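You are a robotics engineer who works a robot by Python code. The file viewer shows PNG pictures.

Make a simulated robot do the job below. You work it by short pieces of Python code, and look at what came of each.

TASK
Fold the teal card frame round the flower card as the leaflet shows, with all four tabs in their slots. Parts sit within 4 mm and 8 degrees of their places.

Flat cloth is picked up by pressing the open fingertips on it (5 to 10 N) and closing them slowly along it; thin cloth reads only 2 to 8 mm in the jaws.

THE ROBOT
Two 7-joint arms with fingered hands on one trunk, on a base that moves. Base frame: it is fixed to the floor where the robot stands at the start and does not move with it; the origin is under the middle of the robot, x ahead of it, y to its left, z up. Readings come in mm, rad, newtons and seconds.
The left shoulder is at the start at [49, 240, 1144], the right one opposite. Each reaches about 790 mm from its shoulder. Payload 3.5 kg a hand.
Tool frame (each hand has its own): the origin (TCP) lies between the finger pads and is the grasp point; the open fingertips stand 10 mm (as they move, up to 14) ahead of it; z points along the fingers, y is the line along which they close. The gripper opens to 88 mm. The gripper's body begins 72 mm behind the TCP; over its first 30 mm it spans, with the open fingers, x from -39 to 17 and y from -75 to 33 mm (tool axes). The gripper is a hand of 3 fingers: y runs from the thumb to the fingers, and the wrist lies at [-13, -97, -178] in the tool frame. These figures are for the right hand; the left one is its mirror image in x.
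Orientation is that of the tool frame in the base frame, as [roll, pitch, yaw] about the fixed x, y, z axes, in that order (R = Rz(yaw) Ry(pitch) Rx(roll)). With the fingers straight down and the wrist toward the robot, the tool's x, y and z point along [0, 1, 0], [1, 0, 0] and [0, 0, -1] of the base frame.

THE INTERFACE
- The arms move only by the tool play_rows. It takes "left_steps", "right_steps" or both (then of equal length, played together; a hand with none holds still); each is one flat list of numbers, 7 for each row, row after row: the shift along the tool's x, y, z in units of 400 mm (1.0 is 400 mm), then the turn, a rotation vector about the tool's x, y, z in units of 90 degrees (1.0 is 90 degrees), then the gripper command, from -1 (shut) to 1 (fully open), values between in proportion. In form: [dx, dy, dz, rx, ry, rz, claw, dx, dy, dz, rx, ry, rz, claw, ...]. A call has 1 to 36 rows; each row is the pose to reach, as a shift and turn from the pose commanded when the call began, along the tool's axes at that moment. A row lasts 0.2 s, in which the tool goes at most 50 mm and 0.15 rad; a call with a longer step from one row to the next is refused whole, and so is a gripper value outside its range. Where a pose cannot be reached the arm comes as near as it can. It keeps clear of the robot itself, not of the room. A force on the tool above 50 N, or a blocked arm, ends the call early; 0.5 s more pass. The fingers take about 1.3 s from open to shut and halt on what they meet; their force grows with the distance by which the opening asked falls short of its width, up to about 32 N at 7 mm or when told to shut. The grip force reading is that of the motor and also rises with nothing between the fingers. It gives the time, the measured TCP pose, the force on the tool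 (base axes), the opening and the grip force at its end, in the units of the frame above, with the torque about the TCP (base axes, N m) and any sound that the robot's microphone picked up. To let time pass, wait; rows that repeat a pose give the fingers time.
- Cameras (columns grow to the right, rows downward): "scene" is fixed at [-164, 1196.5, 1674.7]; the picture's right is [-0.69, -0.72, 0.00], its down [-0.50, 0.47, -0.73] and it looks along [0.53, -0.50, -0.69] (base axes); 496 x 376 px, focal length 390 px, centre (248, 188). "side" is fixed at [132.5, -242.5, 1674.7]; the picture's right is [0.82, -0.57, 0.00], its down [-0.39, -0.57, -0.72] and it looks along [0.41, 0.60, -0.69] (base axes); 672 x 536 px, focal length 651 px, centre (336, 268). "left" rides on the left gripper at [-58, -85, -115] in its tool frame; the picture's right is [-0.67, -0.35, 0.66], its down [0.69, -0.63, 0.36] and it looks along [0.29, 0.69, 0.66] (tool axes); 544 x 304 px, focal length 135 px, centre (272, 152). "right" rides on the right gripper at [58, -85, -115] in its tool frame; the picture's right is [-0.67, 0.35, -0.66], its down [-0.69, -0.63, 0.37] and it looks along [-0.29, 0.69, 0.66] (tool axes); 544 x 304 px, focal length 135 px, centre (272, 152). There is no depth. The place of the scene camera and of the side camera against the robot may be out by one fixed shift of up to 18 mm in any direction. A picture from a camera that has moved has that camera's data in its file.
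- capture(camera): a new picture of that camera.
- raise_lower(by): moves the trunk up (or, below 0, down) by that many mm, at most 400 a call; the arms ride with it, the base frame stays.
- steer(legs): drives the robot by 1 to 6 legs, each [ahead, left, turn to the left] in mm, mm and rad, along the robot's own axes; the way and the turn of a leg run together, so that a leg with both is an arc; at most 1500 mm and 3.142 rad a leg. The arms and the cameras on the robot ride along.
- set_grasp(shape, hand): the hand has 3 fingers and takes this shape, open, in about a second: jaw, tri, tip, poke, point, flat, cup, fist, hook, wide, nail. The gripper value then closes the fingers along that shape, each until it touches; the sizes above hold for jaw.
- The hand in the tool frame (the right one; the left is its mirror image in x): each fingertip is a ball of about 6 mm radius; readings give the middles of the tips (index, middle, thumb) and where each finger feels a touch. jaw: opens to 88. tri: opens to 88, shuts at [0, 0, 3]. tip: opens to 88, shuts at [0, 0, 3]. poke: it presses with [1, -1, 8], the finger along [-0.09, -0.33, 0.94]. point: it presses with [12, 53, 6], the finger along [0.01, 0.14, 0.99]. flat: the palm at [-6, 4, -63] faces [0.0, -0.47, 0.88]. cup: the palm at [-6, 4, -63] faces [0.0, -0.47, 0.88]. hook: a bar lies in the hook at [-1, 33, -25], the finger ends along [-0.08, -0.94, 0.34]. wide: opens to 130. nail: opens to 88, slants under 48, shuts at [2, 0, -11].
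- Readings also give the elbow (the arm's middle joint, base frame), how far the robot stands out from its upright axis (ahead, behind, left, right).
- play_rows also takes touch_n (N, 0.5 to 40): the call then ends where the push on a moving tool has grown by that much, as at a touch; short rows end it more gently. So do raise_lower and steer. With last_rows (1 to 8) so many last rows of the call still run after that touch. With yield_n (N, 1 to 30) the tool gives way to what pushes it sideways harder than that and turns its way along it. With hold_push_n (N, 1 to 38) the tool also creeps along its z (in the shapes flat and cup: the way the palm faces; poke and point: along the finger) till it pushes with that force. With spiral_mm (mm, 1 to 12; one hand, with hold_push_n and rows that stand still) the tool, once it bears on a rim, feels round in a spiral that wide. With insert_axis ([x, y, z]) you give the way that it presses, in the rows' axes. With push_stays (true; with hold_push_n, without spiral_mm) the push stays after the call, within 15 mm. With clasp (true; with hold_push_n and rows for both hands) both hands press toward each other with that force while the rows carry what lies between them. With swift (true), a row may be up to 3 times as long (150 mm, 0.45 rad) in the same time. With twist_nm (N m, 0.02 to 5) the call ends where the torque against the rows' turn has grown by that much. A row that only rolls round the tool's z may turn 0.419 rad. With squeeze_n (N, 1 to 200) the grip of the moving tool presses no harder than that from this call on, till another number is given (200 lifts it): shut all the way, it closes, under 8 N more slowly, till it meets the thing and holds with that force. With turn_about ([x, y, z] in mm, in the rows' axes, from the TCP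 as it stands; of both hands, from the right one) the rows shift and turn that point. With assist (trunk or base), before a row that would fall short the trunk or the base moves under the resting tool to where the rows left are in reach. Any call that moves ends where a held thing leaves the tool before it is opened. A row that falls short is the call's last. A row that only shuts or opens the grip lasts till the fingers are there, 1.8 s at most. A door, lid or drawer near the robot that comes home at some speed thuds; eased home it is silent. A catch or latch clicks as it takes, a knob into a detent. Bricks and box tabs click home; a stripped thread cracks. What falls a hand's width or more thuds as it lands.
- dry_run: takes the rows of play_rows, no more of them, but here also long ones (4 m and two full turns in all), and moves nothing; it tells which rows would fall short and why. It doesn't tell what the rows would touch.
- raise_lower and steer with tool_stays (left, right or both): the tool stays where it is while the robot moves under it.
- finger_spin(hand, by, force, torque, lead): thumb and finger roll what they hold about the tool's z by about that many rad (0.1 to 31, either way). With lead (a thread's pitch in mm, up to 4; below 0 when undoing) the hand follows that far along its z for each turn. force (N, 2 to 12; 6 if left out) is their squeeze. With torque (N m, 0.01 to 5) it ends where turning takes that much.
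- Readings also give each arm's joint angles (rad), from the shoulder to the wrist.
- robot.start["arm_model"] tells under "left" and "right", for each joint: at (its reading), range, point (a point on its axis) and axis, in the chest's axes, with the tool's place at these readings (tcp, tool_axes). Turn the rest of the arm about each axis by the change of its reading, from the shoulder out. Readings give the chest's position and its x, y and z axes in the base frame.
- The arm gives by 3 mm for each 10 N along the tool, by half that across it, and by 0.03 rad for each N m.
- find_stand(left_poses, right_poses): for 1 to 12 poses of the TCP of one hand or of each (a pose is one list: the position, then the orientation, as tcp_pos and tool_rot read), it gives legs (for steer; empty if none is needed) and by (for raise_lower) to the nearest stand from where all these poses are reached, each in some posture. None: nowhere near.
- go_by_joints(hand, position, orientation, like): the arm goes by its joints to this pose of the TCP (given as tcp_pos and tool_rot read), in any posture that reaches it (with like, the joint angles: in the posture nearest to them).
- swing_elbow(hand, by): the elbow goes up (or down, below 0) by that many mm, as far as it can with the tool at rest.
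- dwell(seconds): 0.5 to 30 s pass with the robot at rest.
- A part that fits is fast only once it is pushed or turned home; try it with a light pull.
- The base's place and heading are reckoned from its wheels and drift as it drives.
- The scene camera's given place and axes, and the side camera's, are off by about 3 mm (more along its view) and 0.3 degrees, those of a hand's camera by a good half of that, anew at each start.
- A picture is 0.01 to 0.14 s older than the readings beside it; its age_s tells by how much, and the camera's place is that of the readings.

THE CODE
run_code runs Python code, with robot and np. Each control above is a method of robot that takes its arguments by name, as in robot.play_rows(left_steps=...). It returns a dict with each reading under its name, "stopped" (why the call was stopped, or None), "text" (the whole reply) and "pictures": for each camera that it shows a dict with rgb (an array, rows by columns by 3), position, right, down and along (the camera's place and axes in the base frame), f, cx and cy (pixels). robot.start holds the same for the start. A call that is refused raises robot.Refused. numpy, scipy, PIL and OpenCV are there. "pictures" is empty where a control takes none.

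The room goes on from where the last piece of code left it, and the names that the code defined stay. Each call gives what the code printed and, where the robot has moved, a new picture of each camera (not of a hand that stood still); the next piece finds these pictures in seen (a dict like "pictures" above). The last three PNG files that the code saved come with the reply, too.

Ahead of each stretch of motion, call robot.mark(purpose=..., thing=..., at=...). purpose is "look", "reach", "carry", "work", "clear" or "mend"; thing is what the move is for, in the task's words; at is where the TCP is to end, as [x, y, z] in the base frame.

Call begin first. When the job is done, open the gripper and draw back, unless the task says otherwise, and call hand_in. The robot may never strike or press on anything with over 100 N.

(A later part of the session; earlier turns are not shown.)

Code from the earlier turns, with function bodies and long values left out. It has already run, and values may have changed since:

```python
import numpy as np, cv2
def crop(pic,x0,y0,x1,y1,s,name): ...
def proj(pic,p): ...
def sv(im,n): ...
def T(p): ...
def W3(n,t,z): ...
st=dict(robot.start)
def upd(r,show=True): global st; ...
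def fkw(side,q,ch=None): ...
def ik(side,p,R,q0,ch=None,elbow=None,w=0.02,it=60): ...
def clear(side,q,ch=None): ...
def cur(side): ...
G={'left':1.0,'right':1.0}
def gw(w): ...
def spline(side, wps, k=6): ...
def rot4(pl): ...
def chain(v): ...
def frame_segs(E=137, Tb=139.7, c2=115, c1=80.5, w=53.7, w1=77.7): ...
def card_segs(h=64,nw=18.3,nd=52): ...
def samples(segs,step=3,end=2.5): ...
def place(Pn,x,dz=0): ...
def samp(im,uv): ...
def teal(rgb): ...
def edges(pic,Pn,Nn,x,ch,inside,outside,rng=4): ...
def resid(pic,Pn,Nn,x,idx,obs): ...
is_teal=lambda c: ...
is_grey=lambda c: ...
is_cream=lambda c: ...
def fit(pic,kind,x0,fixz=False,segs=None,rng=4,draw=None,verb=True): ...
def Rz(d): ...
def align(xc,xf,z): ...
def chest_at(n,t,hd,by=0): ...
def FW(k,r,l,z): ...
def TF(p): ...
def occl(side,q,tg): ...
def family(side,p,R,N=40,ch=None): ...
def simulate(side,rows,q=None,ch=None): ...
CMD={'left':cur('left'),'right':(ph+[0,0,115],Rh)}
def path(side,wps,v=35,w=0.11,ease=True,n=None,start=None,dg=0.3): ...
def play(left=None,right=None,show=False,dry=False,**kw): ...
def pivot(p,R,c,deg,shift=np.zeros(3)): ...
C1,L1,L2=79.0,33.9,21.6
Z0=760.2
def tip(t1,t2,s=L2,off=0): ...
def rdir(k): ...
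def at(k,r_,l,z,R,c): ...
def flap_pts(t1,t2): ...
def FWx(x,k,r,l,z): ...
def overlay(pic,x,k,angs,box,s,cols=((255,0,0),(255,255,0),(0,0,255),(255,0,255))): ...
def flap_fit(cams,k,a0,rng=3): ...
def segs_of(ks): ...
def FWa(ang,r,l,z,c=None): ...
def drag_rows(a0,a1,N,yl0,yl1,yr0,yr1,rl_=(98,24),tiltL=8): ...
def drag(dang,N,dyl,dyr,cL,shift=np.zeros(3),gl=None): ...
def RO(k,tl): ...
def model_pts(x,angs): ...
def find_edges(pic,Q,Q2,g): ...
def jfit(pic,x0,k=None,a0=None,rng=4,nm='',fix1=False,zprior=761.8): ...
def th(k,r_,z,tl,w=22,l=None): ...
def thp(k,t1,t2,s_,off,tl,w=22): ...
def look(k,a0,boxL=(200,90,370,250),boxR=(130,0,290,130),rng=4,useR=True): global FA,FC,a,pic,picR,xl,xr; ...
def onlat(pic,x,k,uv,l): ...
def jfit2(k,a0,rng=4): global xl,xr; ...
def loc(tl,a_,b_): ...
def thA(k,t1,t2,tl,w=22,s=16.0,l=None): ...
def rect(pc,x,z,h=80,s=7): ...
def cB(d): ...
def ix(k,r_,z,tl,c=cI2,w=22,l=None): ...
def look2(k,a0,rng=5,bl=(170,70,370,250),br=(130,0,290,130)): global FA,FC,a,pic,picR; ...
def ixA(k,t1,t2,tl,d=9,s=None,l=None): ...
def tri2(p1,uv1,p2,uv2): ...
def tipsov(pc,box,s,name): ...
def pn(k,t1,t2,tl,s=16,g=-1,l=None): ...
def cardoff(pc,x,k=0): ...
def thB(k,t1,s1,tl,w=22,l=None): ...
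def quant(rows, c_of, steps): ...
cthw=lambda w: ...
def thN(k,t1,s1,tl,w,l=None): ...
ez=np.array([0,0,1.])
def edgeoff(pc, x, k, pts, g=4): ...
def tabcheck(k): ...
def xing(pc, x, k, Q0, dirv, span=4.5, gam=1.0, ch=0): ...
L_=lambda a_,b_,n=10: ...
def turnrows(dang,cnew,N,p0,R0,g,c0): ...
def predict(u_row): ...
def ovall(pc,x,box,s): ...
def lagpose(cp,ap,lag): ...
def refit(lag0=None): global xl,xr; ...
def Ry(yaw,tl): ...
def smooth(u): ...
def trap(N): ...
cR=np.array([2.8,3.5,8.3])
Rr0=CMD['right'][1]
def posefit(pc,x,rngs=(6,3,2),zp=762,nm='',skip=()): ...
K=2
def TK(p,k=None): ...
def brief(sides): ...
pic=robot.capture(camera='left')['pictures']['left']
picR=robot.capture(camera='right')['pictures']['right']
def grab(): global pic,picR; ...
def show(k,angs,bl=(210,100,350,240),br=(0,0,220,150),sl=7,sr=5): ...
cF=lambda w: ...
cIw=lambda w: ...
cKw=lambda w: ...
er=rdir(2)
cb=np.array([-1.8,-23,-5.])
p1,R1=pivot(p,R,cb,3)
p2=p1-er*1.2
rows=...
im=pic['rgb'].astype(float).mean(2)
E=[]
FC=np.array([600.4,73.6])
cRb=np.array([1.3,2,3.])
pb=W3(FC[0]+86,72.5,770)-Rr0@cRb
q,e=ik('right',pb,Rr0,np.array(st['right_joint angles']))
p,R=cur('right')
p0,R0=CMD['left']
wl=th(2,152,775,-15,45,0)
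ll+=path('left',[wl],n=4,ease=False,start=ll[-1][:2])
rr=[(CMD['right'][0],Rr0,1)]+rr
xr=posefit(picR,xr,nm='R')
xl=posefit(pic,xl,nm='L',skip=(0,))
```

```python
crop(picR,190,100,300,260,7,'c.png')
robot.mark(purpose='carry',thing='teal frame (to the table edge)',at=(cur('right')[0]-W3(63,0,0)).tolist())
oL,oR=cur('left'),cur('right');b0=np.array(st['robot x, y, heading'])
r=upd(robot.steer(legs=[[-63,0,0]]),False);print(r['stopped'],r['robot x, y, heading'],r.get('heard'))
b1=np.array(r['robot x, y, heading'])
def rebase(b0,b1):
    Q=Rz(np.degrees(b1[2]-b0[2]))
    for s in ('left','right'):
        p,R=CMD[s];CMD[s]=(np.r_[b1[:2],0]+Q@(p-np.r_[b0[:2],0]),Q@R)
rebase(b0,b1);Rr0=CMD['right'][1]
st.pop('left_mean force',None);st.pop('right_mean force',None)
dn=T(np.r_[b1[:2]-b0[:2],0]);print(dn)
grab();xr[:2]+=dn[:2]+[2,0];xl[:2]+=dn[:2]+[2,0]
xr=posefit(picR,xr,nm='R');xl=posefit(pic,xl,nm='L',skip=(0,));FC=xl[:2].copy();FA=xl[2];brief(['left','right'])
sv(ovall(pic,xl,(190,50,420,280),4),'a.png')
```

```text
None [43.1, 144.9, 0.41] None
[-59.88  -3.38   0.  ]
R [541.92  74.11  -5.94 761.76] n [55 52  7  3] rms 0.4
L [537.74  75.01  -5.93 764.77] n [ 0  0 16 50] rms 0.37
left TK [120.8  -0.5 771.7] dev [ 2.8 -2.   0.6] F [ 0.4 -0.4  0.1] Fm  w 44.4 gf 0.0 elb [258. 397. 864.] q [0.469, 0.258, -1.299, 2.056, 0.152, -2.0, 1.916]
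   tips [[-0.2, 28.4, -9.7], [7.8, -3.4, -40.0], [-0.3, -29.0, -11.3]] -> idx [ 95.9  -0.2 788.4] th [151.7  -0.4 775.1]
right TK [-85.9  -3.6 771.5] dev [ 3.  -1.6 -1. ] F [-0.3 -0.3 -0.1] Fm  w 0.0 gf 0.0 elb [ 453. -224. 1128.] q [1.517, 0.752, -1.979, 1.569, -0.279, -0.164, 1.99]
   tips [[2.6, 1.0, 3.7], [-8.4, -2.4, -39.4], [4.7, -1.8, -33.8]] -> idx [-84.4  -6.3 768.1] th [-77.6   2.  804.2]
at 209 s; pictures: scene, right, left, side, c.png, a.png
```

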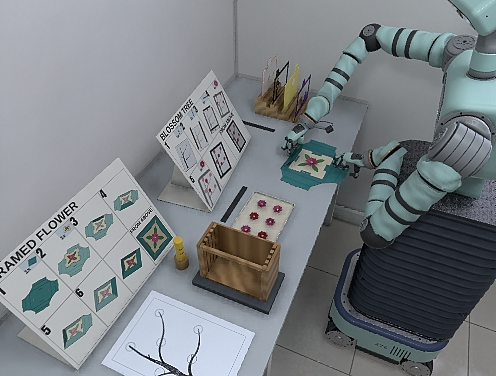

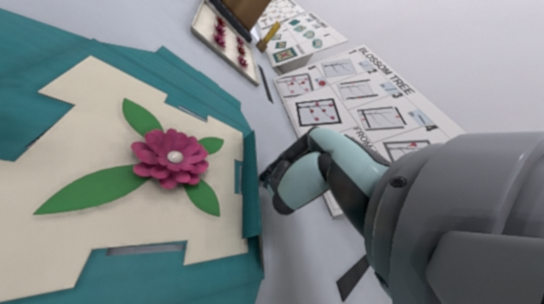

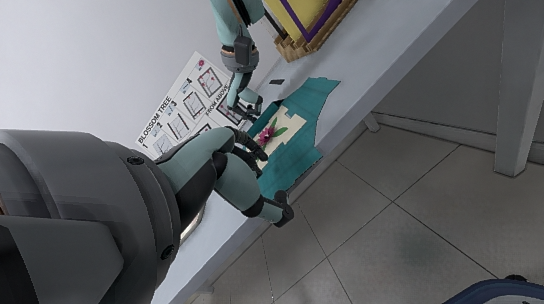

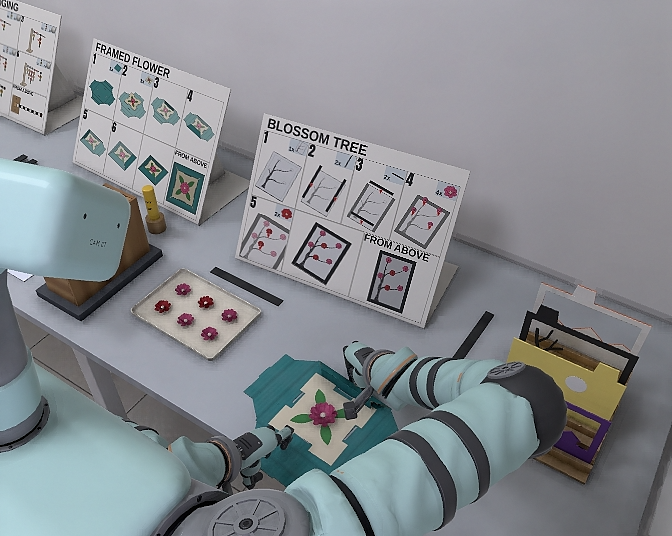

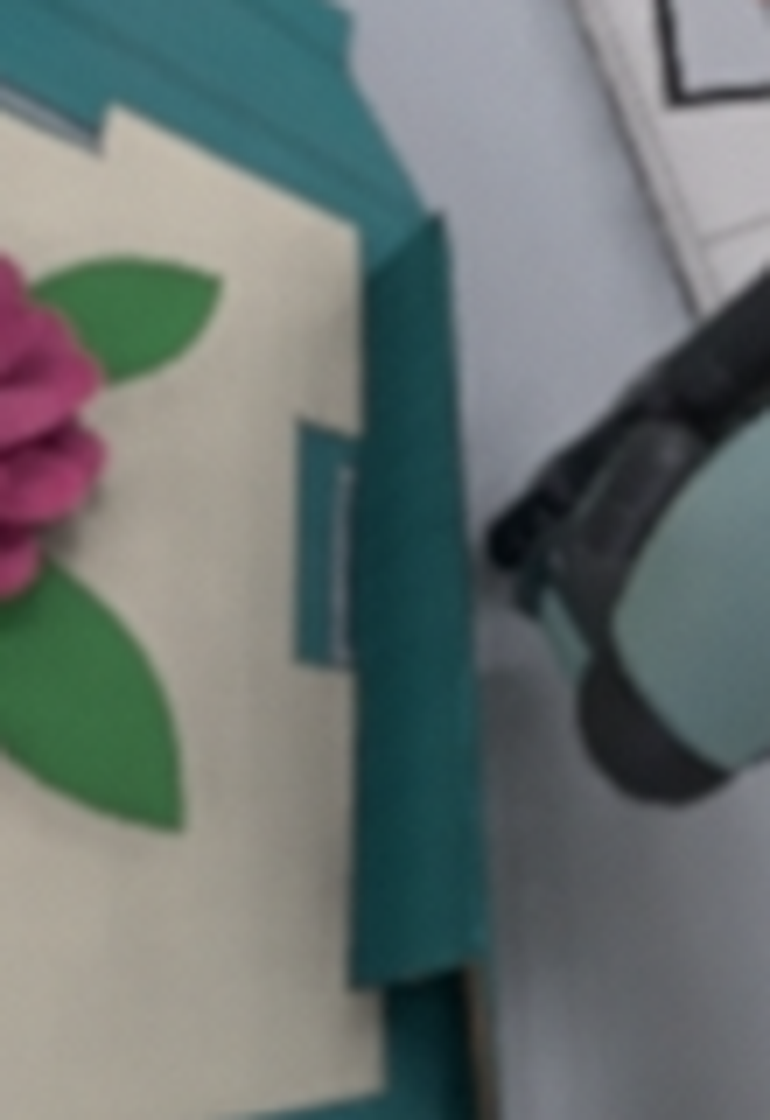

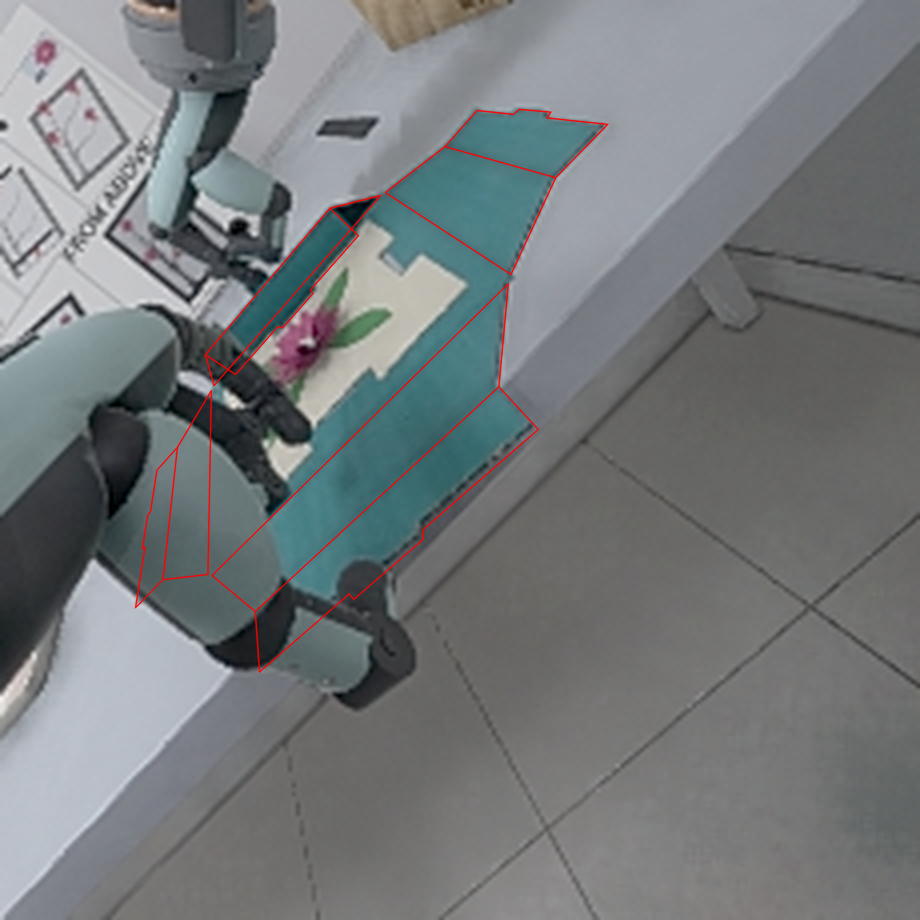

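```python
rebase(b1,b0)
d=np.mean([cur('left')[0]-oL[0],cur('right')[0]-oR[0]],0);d[2]=0;print(T(d),T(cur('left')[0]-oL[0]),T(cur('right')[0]-oR[0]))
for s in ('left','right'): CMD[s]=(CMD[s][0]+d,CMD[s][1])
Rr0=CMD['right'][1]
FC=np.array([539.4,75.3]);FA=-6.2;er=rdir(2);LAT=0
p=CMD['right'][0];ph=W3(541.5+12,74-34,763.3)-Rr0@cR
rr=path('right',spline('right',[(p+ez*34+W3(3,0,0),Rr0,1),(ph+ez*36,Rr0,1),(ph+ez*1.5,Rr0,1)]),v=14)
wps=[th(2,151,760,-20,45),th(2,149,750,-22,45),th(2,133.5,750.5,-22,45)]
ll=path('left',spline('left',wps),n=len(rr))
print(len(rr),[T(p+R@cRb).round().tolist() for p,R,g in rr]);print([TK(p+R@cthw(45)).round().tolist() for p,R,g in ll])
r=play(left=ll,right=rr,dry=True)
robot.mark(purpose='reach',thing='underside of the near flap; card to hold it down',at=ll[-1][0].tolist())
r=play(left=ll,right=rr)
robot.mark(purpose='work',thing='flower card (hold it down)',at=ph.tolist())
r=play(right=[(CMD['right'][0]-ez*2,Rr0,1)]*6,hold_push_n=7,push_stays=True)
grab();xr=posefit(picR,xr,nm='R');cardoff(picR,xr);crop(picR,0,0,220,150,5,'b.png');crop(pic,230,120,340,230,9,'a.png')
```

```text
[-62.05  -0.45   0.  ] [-62.7   -0.56   0.3 ] [-61.41  -0.34  -0.4 ]
12 [[625.0, 72.0, 775.0], [625.0, 72.0, 784.0], [623.0, 70.0, 796.0], [613.0, 65.0, 802.0], [601.0, 60.0, 804.0], [590.0, 54.0, 804.0], [578.0, 49.0, 804.0], [566.0, 43.0, 802.0], [557.0, 39.0, 795.0], [553.0, 37.0, 783.0], [553.0, 37.0, 774.0], [553.0, 37.0, 770.0]]
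[[153.0, 2.0, 774.0], [153.0, 2.0, 772.0], [152.0, 1.0, 770.0], [152.0, 1.0, 767.0], [152.0, 1.0, 764.0], [151.0, 0.0, 761.0], [150.0, 0.0, 757.0], [149.0, -0.0, 752.0], [144.0, -0.0, 750.0], [139.0, -0.0, 750.0], [135.0, -0.0, 750.0], [133.0, -0.0, 750.0]]
every row is in reach
t 212.3 stopped: None {"left joints allow a turn about the tool's z of": [2.618, -0.698], "right joints allow a turn about the tool's z of": [2.443, -4.887]}
left TK [100.1  -1.  750.6] dev [-2.4  0.5  0.2] F [ 0.2 -0.8 -0.1] Fm  w 44.4 gf 0.1 elb [275. 405. 871.] q [0.529, 0.291, -1.388, 1.943, -0.003, -1.881, 2.018]
   tips [[-0.2, 28.4, -9.7], [7.8, -3.4, -40.0], [-0.3, -29.0, -11.3]] -> idx [ 77.4  -0.7 770.2] th [131.3  -0.7 750.2]
right TK [-17.3  39.  772.2] dev [ 0.7 -0.5  0. ] F [0.2 0.6 0.2] Fm  w 0.0 gf 0.0 elb [ 430. -272. 1135.] q [1.484, 0.92, -2.026, 1.878, -0.286, -0.365, 1.993]
   tips [[2.6, 1.0, 3.7], [-8.4, -2.4, -39.4], [4.7, -1.8, -33.8]] -> idx [-15.8  36.2 768.8] th [ -9.1  44.6 804.9]
t 213.7 stopped: None {'left_mean force': [-0.03, -0.11, 0.27], 'right_mean force': [-0.59, 0.36, 8.33], 'right_still pressing with': 7, 'right_touch': [[4.0, 3.2, 9.7], None, None], "right joints allow a turn about the tool's z of": [2.443, -4.887]}
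right TK [-16.7  39.4 770.1] dev [1.5 0.3 1.9] F [-0.  -1.5  6.4] Fm [ 0.5 -0.5  8.3] w 0.0 gf 0.0 elb [ 431. -274. 1133.] q [1.471, 0.922, -2.018, 1.871, -0.293, -0.36, 1.99]
   tips [[2.6, 1.0, 3.7], [-8.4, -2.4, -39.4], [4.7, -1.8, -33.8]] -> idx [-15.2  36.7 766.7] th [ -8.4  45.2 802.7]
   right touch at [[-15.5, 33.0, 761.3], '-', '-']
R [541.14  72.6   -6.05 761.9 ] n [12 41 17 31] rms 0.41
card [536.31  71.56  -2.78 763.3 ] n 71 rms 0.39
card offset (flap0 r,l,deg) [-4.69 -1.55  3.27]
at 214 s; pictures: scene, right, left, side, b.png, a.png
```

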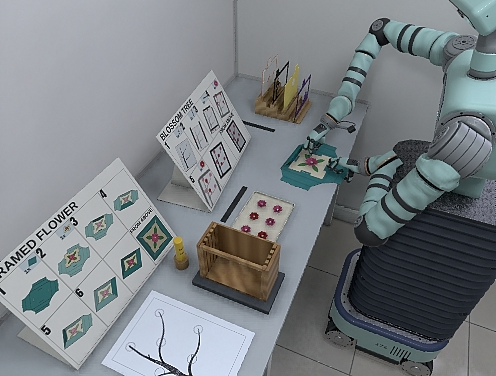

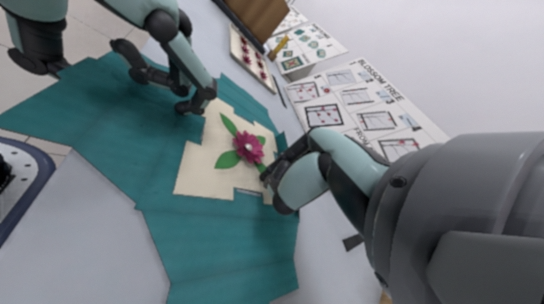

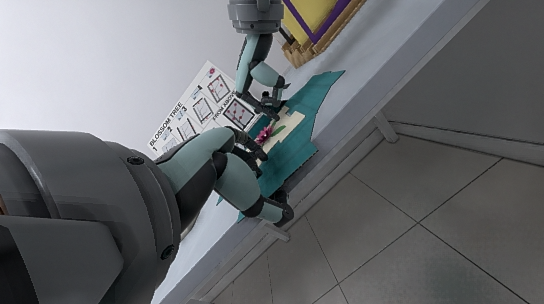

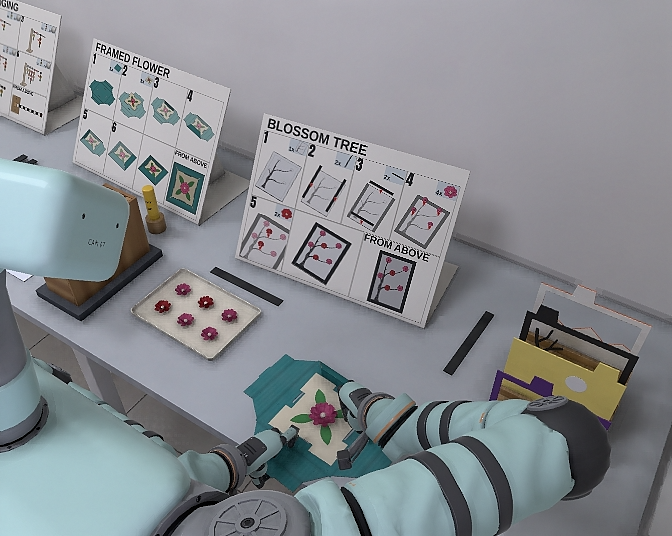

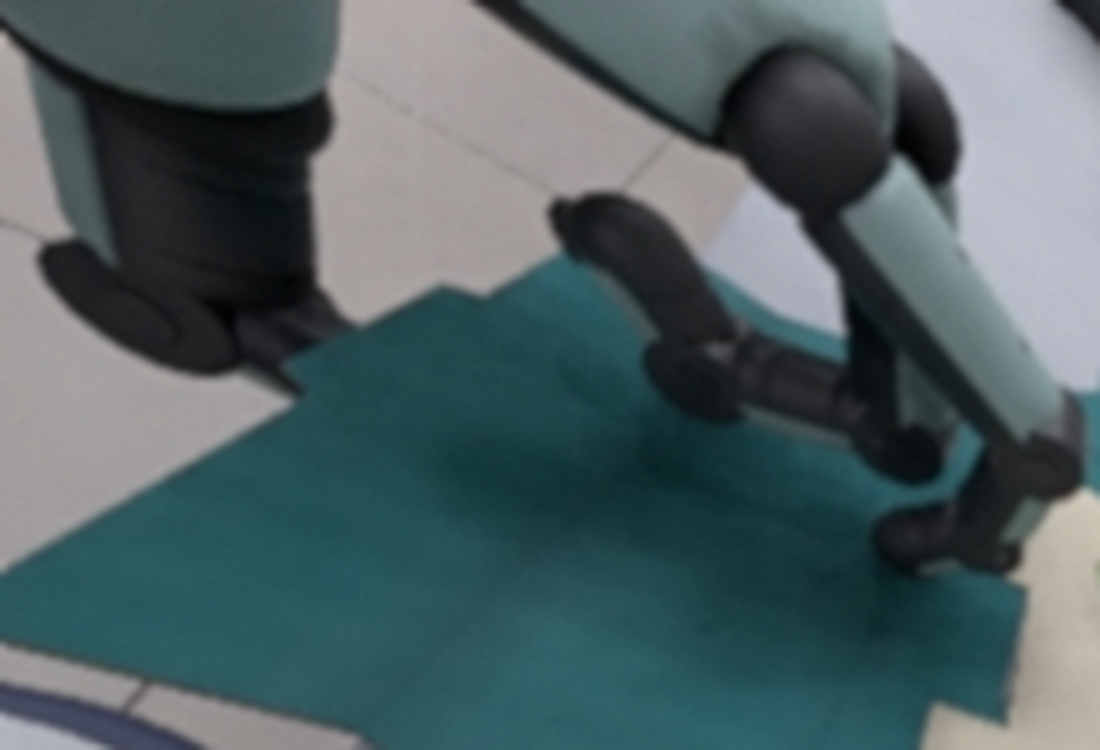

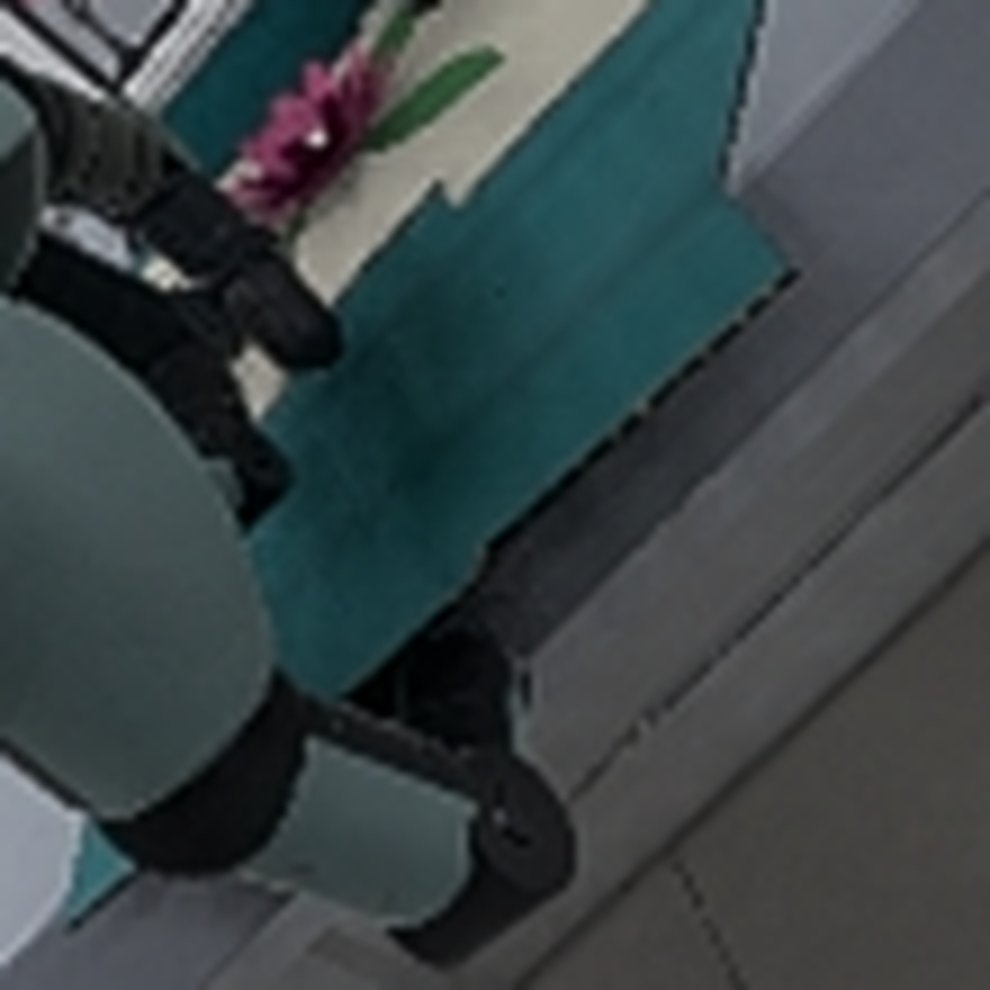

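```python
CMD['left']=(CMD['left'][0]-er*1.2,CMD['left'][1])
def thR(k,t1,t2,s_,tl,w): return thp(k,t1,t2,s_,6.9,tl,w)
seq=[(0,0,19.7,-22,45),(5,5,19.8,-21.5,43),(12,11,20,-20,39),(22,20,19.2,-15,33),(36,21,18.1,-10,27),(48,21,17.1,-6,22),(60,21,16.2,-2,18)]
wps=[thR(2,*s_) for s_ in seq]
rows=path('left',wps,v=5.5,w=0.07,dg=9)
rows=quant(rows,cthw,[45,41,37,33,29,25,21.5,18]);print(len(rows),[round((g+1)*44) for p,R,g in rows])
robot.mark(purpose='work',thing='near flap of the teal frame (raise it)',at=rows[-1][0].tolist())
r=play(left=rows+[rows[-1]],squeeze_n=10)
grab();xr=posefit(picR,xr,nm='R',skip=(2,));xl=posefit(pic,np.r_[FC,FA,762],nm='L',skip=(0,2));show(2,[(60,21)],br=(0,0,260,200),sr=4)
```

```text
11 [45, 45, 41, 41, 37, 33, 29, 25, 22, 18, 18]
t 216.6 stopped: None {'left_touch': [None, None, [-1.6, -5.4, -15.7]], 'right_still pressing with': 7, 'right_touch': [[3.7, 3.2, 9.3], None, None], "left joints allow a turn about the tool's z of": [5.76, -0.349]}
left TK [ 91.1  -1.7 794.7] dev [ 1.4 -0.2  1.4] F [-0.1  0.1  0. ] Fm  w 15.2 gf 0.0 elb [271. 368. 864.] q [0.496, 0.155, -1.026, 2.035, 0.513, -2.129, 1.744]
   tips [[-3.1, 8.8, -13.2], [8.1, -2.3, -49.3], [-1.6, -10.3, -13.8]] -> idx [ 82.8   1.4 808.2] th [101.9  -0.1 808.1]
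   left touch at ['-', '-', [97.1, -0.1, 810.2]]
   right touch at [[-16.2, 32.9, 761.7], '-', '-']
R [540.7   72.03  -5.52 762.11] n [12 25  0 31] rms 0.45
L [539.11  75.03  -5.71 762.7 ] n [ 0  7  0 46] rms 0.18
at 217 s; pictures: scene, left, side, a.png, b.png
```

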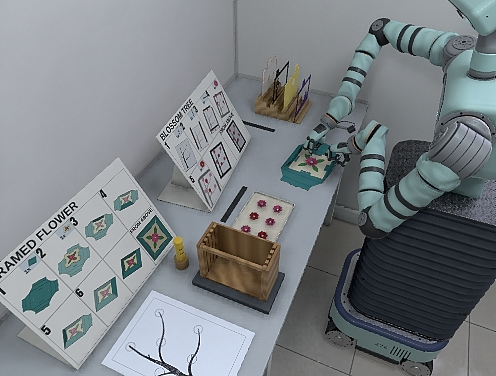

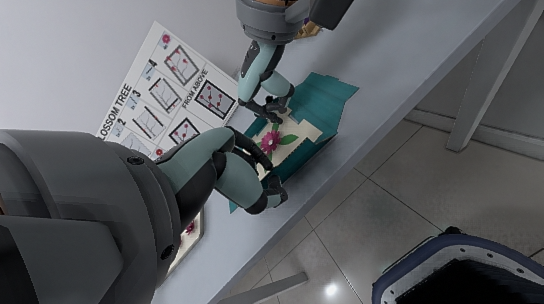

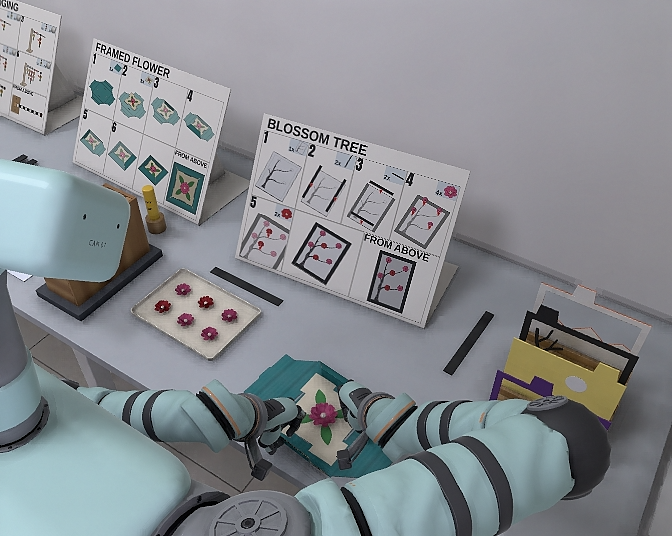

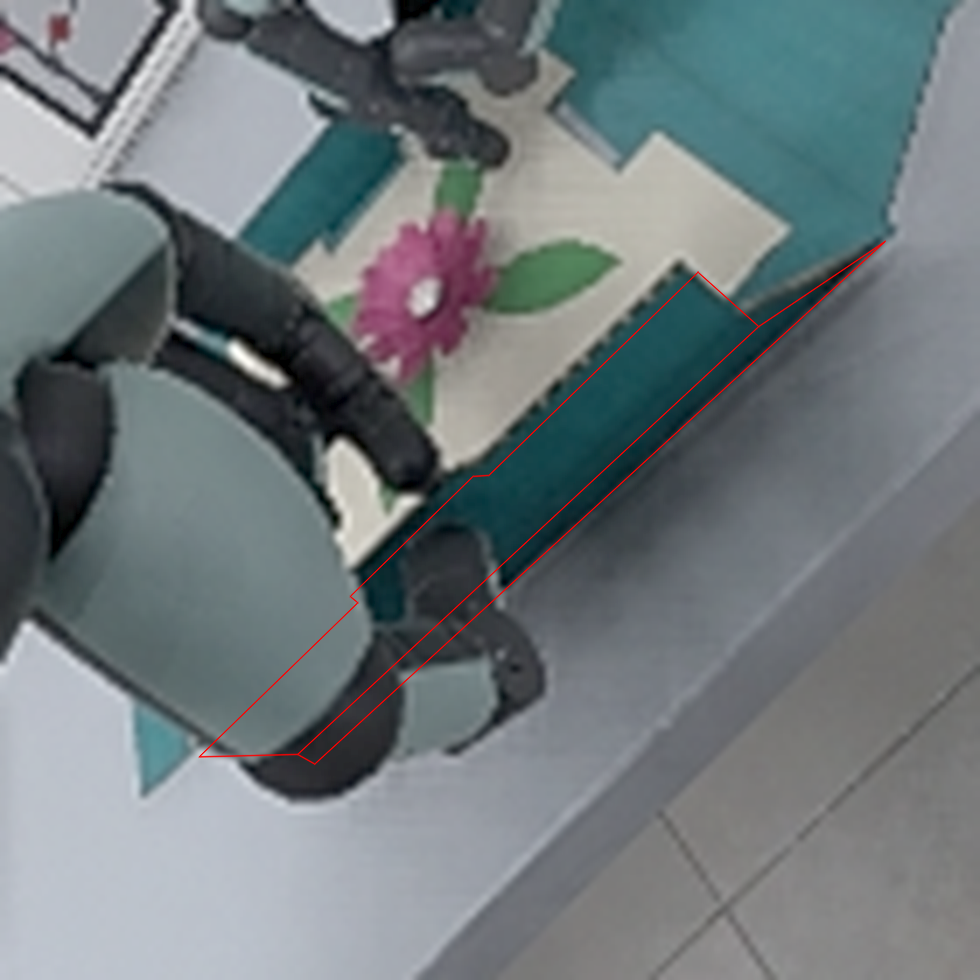

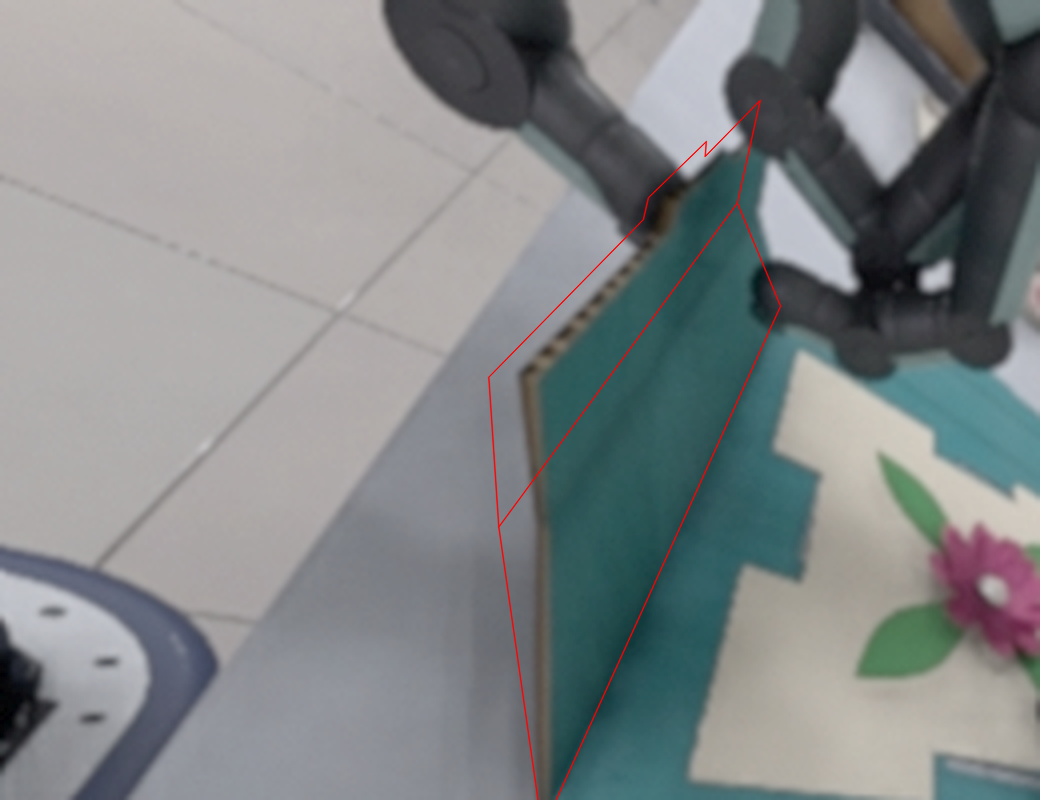

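```python
def prof(uv_apex,uv_tip,k=None,l=52.7):
    k=K if k is None else k
    A_=onlat(picR,xr,k,uv_apex,l);B_=onlat(picR,xr,k,uv_tip,l)
    t1=np.degrees(np.arctan2(A_[1]-Z0,A_[0]-C1));h=np.degrees(np.arctan2(*(B_-A_)[::-1]))%360
    print('apex',A_,'tip',B_,'t1',t1.round(1),'t2',(h-t1).round(1),'L',np.hypot(A_[0]-C1,A_[1]-Z0).round(1),np.linalg.norm(B_-A_).round(1));return t1,h-t1
prof((135.75,130.5),(132.3,93.5))
r=upd(robot.capture(camera='right'),False);print(r['text'][:900]);print(TK(picR['position']))
```

```text
apex [ 92.69 793.14] tip [ 96.96 813.41] t1 67.4 t2 10.7 L 35.7 20.7
taken
[ 82.67 109.38 865.1 ]
at 217 s; pictures: none, as the robot has not moved
```

```python
p0,R0=CMD['left'];p1=p0+er*2+ez*1.0
robot.mark(purpose='reach',thing='outer panel of the near flap',at=p1.tolist())
r=play(left=[(p1,R0,-1)]*4,squeeze_n=10)
grab();show(2,[(67,15)],br=(80,0,260,160),sr=6)
```

```text
t 217.9 stopped: None {'left_mean force': [-0.67, -0.33, -0.58], 'left_touch': [[-1.5, -2.5, -8.5], None, [-1.8, -5.9, -14.1]], 'right_mean force': [0.58, 0.52, 6.56], 'right_still pressing with': 7, 'right_touch': [[4.0, 2.3, 8.1], None, None], "left joints allow a turn about the tool's z of": [5.76, -0.349]}
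left TK [ 91.8  -1.4 794.6] dev [0.  0.1 0.3] F [0.8 0.4 0.6] Fm [ 0.7  0.1 -0.6] w 4.4 gf 9.9 elb [270. 368. 865.] q [0.492, 0.154, -1.026, 2.039, 0.511, -2.135, 1.745]
   tips [[-3.7, 2.5, -13.0], [8.1, -3.1, -43.8], [-2.0, -9.9, -12.6]] -> idx [ 89.7   2.4 807.7] th [102.1   0.6 806.8]
   left touch at [[94.6, 0.1, 803.0], '-', [98.2, 0.4, 808.5]]
   right touch at [[-16.3, 31.8, 762.4], '-', '-']
at 218 s; pictures: scene, left, side, a.png, b.png
```

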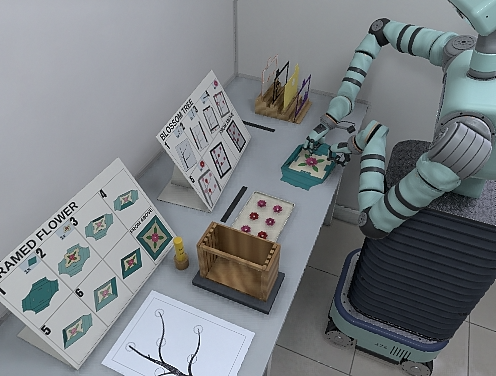

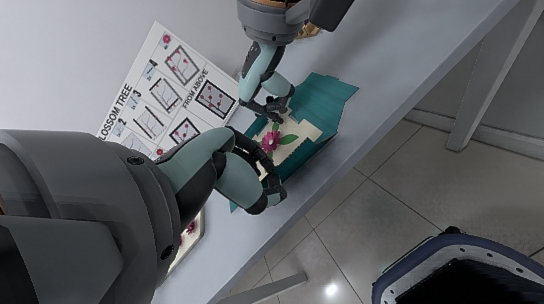

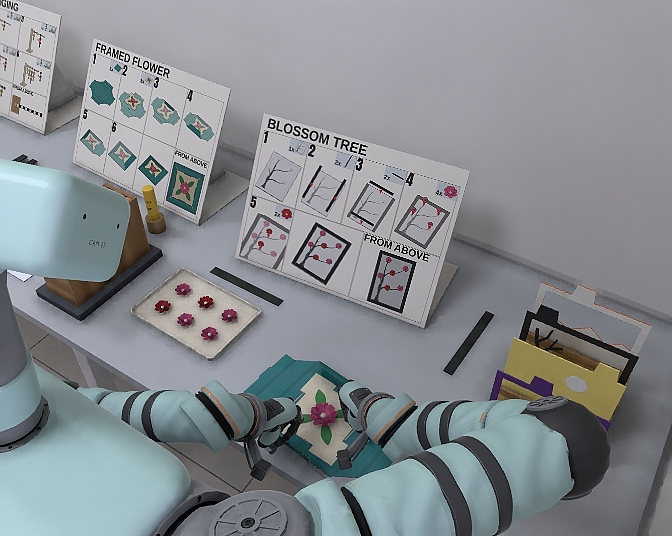

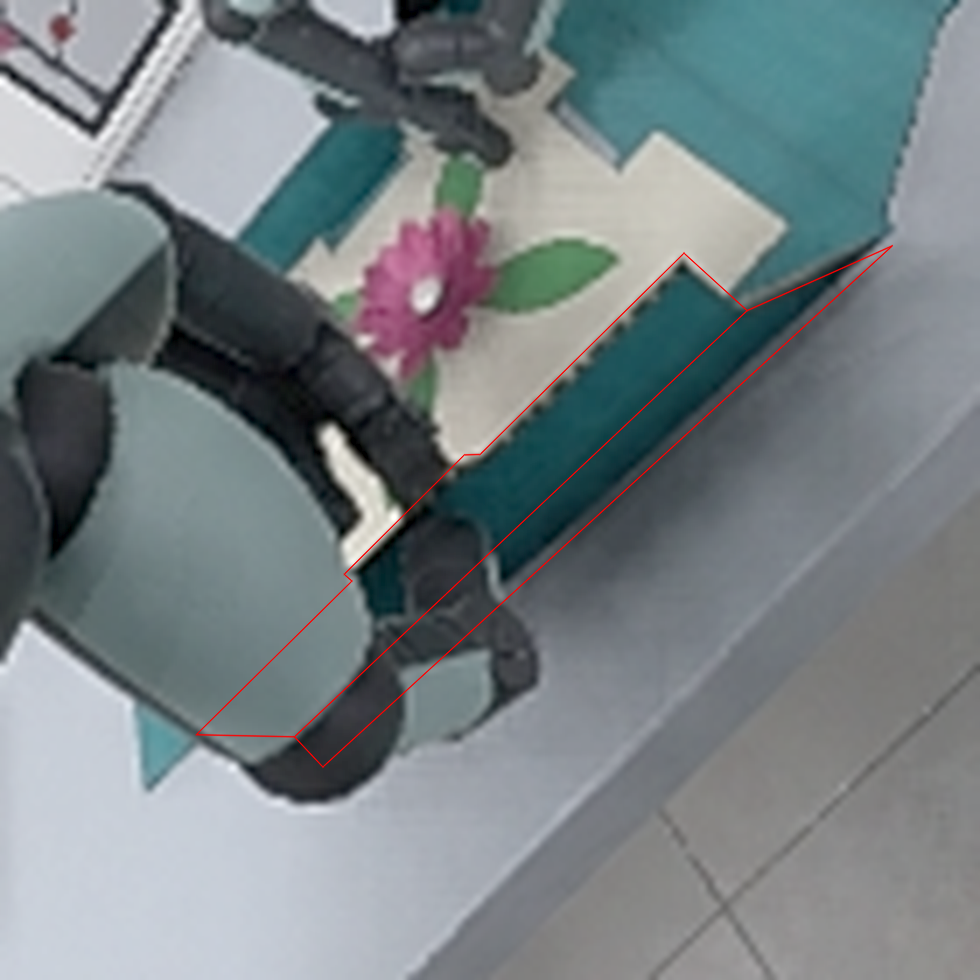

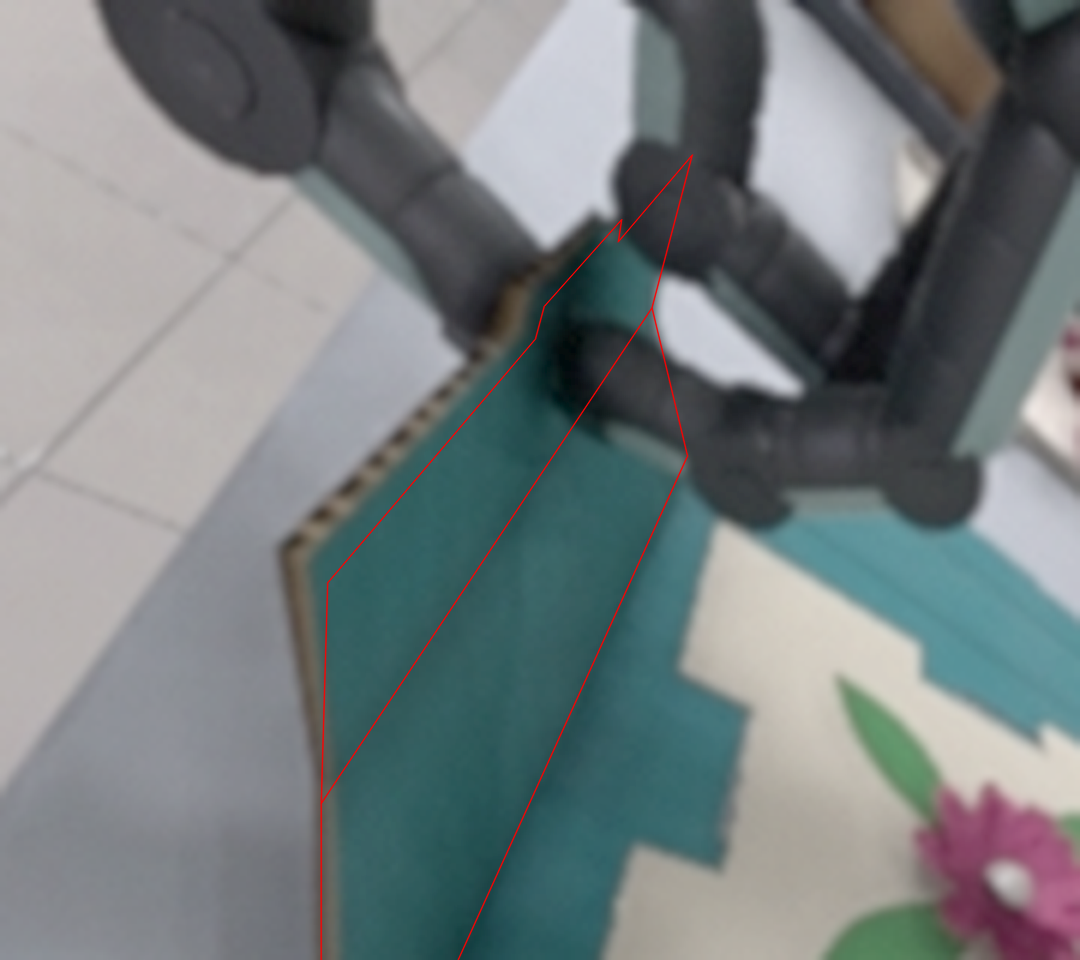

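```python
def foldrows(k,a0,s0,seq,v=4.2,w=0.08):
    ft=np.array(st['left_fingertips']);c=(ft[0]+ft[2])/2;P0=CMD['left'][0]+CMD['left'][1]@c;q0=tip(*a0,s0);wps=[]
    for t1,t2,tl in seq:
        d=tip(t1,t2,s0)-q0;R=RO(k,tl);wps.append((P0+rdir(k)*d[0]+ez*d[1]-R@c,R,-1))
    return path('left',wps,v=v,w=w)
rows=foldrows(2,(67,9),16.2,[(61,28,8),(55,45,16),(48,62,22),(41,80,26),(35,94,28),(32,103,28)])
print(len(rows));r=play(left=rows,dry=True)
robot.mark(purpose='work',thing='near flap of the teal frame (outer crease)',at=rows[-1][0].tolist())
r=play(left=rows+[rows[-1]]*2)
grab();xr=posefit(picR,xr,nm='R',skip=(2,));xl=posefit(pic,xl,nm='L',skip=(0,2));show(2,[(32,103)],br=(40,0,260,200),sr=5)
```

```text
10
every row is in reach
t 220.6 stopped: None {'left_mean force': [-3.97, -0.78, 4.14], 'left_touch': [[-4.0, -3.4, -12.3], None, [-0.7, -5.2, -7.0]], 'right_mean force': [0.79, -0.19, 6.95], 'right_still pressing with': 7, 'right_touch': [[4.1, 3.6, 9.0], None, None], "left joints allow a turn about the tool's z of": [2.793, -0.175]}
left TK [ 99.9  -1.  778.8] dev [1.1 0.5 2.4] F [ 4.  -1.3  4.1] Fm [ 4.  -0.4  4.1] w 0.3 gf 10.0 elb [295. 325. 878.] q [0.579, 0.012, -0.756, 1.778, 1.216, -2.522, 1.869]
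   tips [[-4.7, -0.1, -11.2], [8.0, -2.6, -49.3], [-1.8, -10.7, -12.1]] -> idx [ 94.7   3.7 788.7] th [103.6   0.7 794.5]
   left touch at [[97.1, 3.0, 791.3], '-', [101.2, -0.3, 787.4]]
   right touch at [[-15.2, 32.7, 762.7], '-', '-']
R [542.36  71.37  -5.65 760.28] n [13 29  0 31] rms 0.55
L [539.14  75.2   -5.72 762.28] n [ 0  9  0 45] rms 0.19
at 221 s; pictures: scene, left, side, a.png, b.png
```

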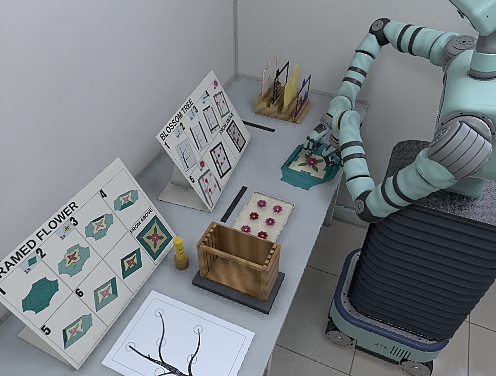

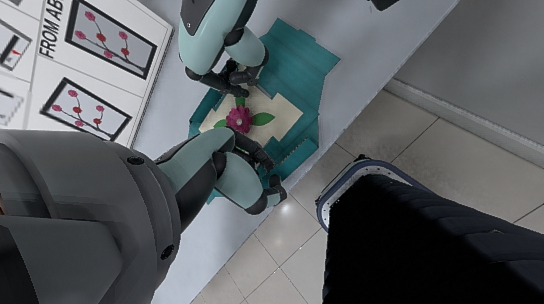

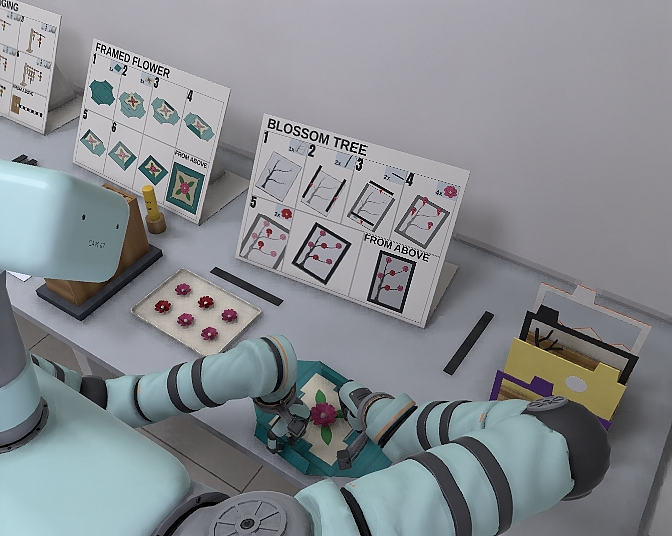

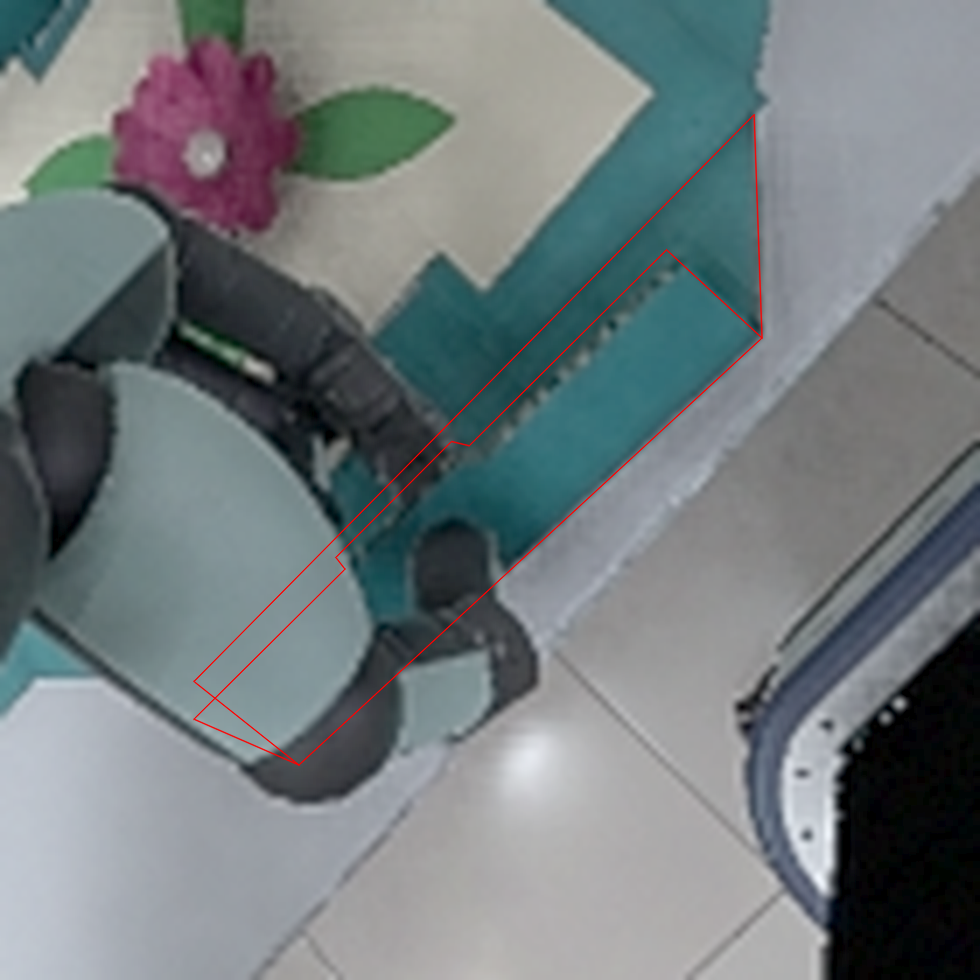

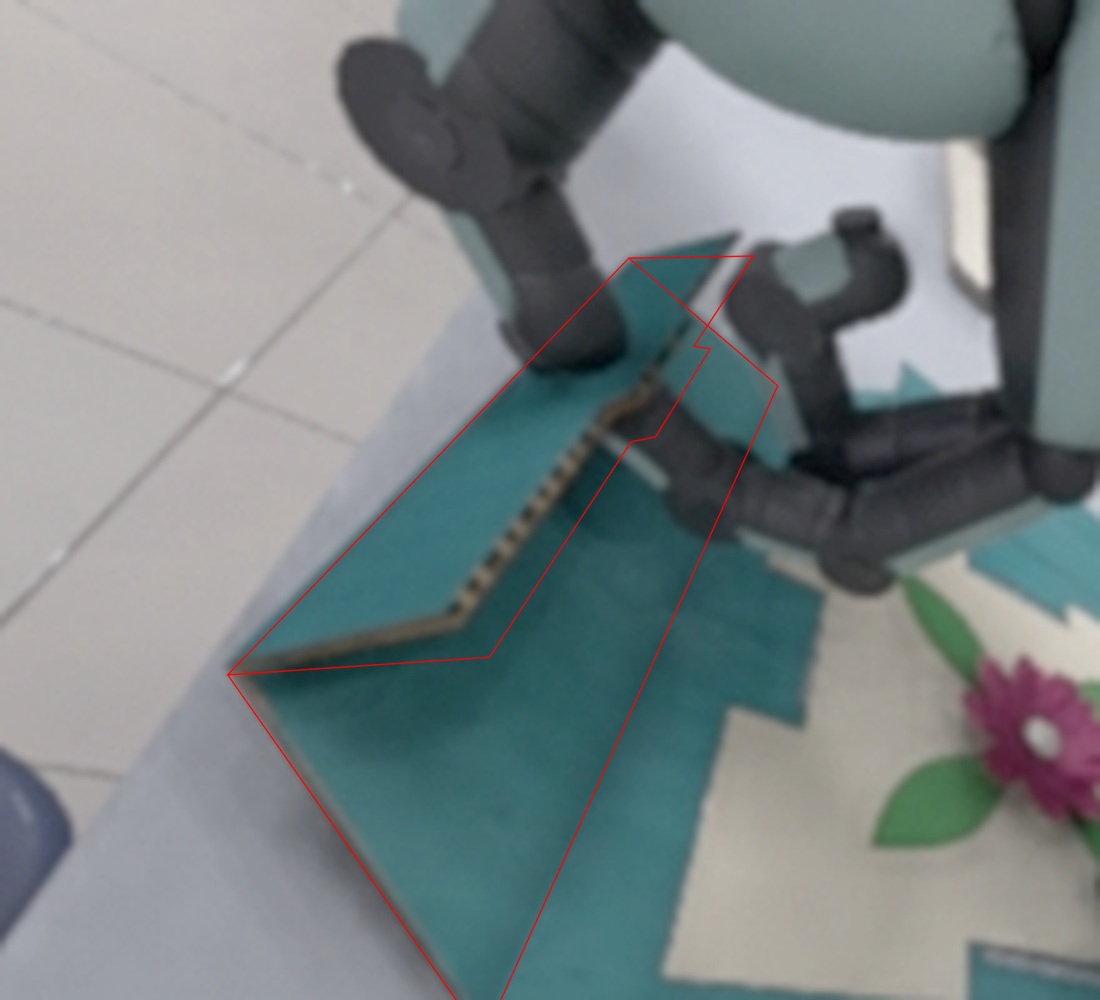

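```python
FA=-5.7;er=rdir(2)
def pressrows(k,t1r,s=16.5,end=161):
    q=tip(t1r,67,16,9.3);w1=th(k,q[0],q[1],14)
    rows0=path('left',[w1],n=4,ease=False)
    seq=[(t1r+4,73,13),(t1r+10,82,12),(t1r+12,93,11),(t1r+6,110,10),(t1r-4,130,10),(t1r-10,145,10),(t1r-15,end,10)]
    Gs=G['left'];G['left']=gw(22)
    rows1=path('left',[thA(k,*s_,s=s)[0] for s_ in seq],v=3.8,w=0.06,start=w1[:2]);G['left']=Gs
    return rows0+rows1
rows=pressrows(2,42);print(len(rows))
r=play(left=rows+[rows[-1]]*2,squeeze_n=6)
grab();xr=posefit(picR,xr,nm='R',skip=(2,));xl=posefit(pic,xl,nm='L',skip=(0,2));o=cardoff(picR,xr);show(2,[(27,161)],br=(40,0,260,200),sr=5)
```

```text
19
t 224.9 stopped: None {'left_mean force': [-0.73, 0.57, 1.09], 'left_touch': [None, None, [0.7, -12.7, -3.3]], 'right_mean force': [1.13, -1.28, 6.44], 'right_still pressing with': 7, 'right_touch': [[4.1, 4.1, 8.9], None, None], "left joints allow a turn about the tool's z of": [3.665, -0.524]}
left TK [ 81.2  -1.  769.4] dev [0.4 0.5 1.7] F [ 0.2 -0.2  1.3] Fm [ 0.5 -0.8  1.1] w 22.0 gf 0.1 elb [336. 380. 902.] q [0.719, 0.234, -1.075, 1.888, 0.909, -2.122, 1.937]
   tips [[-1.6, 17.8, -10.8], [8.1, -2.6, -39.8], [-2.2, -17.2, -10.4]] -> idx [ 61.8   0.7 776.9] th [ 96.4   1.1 782.6]
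   left touch at ['-', '-', [93.2, -1.8, 774.9]]
   right touch at [[-14.8, 32.7, 762.6], '-', '-']
R [542.44  71.34  -5.68 760.38] n [19 33  0 31] rms 0.61
L [541.05  74.47  -5.56 761.75] n [ 0 20  0 46] rms 0.26
card [537.71  70.81  -2.76 761.78] n 56 rms 0.32
card offset (flap0 r,l,deg) [-4.65 -0.99  2.93]
at 225 s; pictures: scene, left, side, a.png, b.png
```

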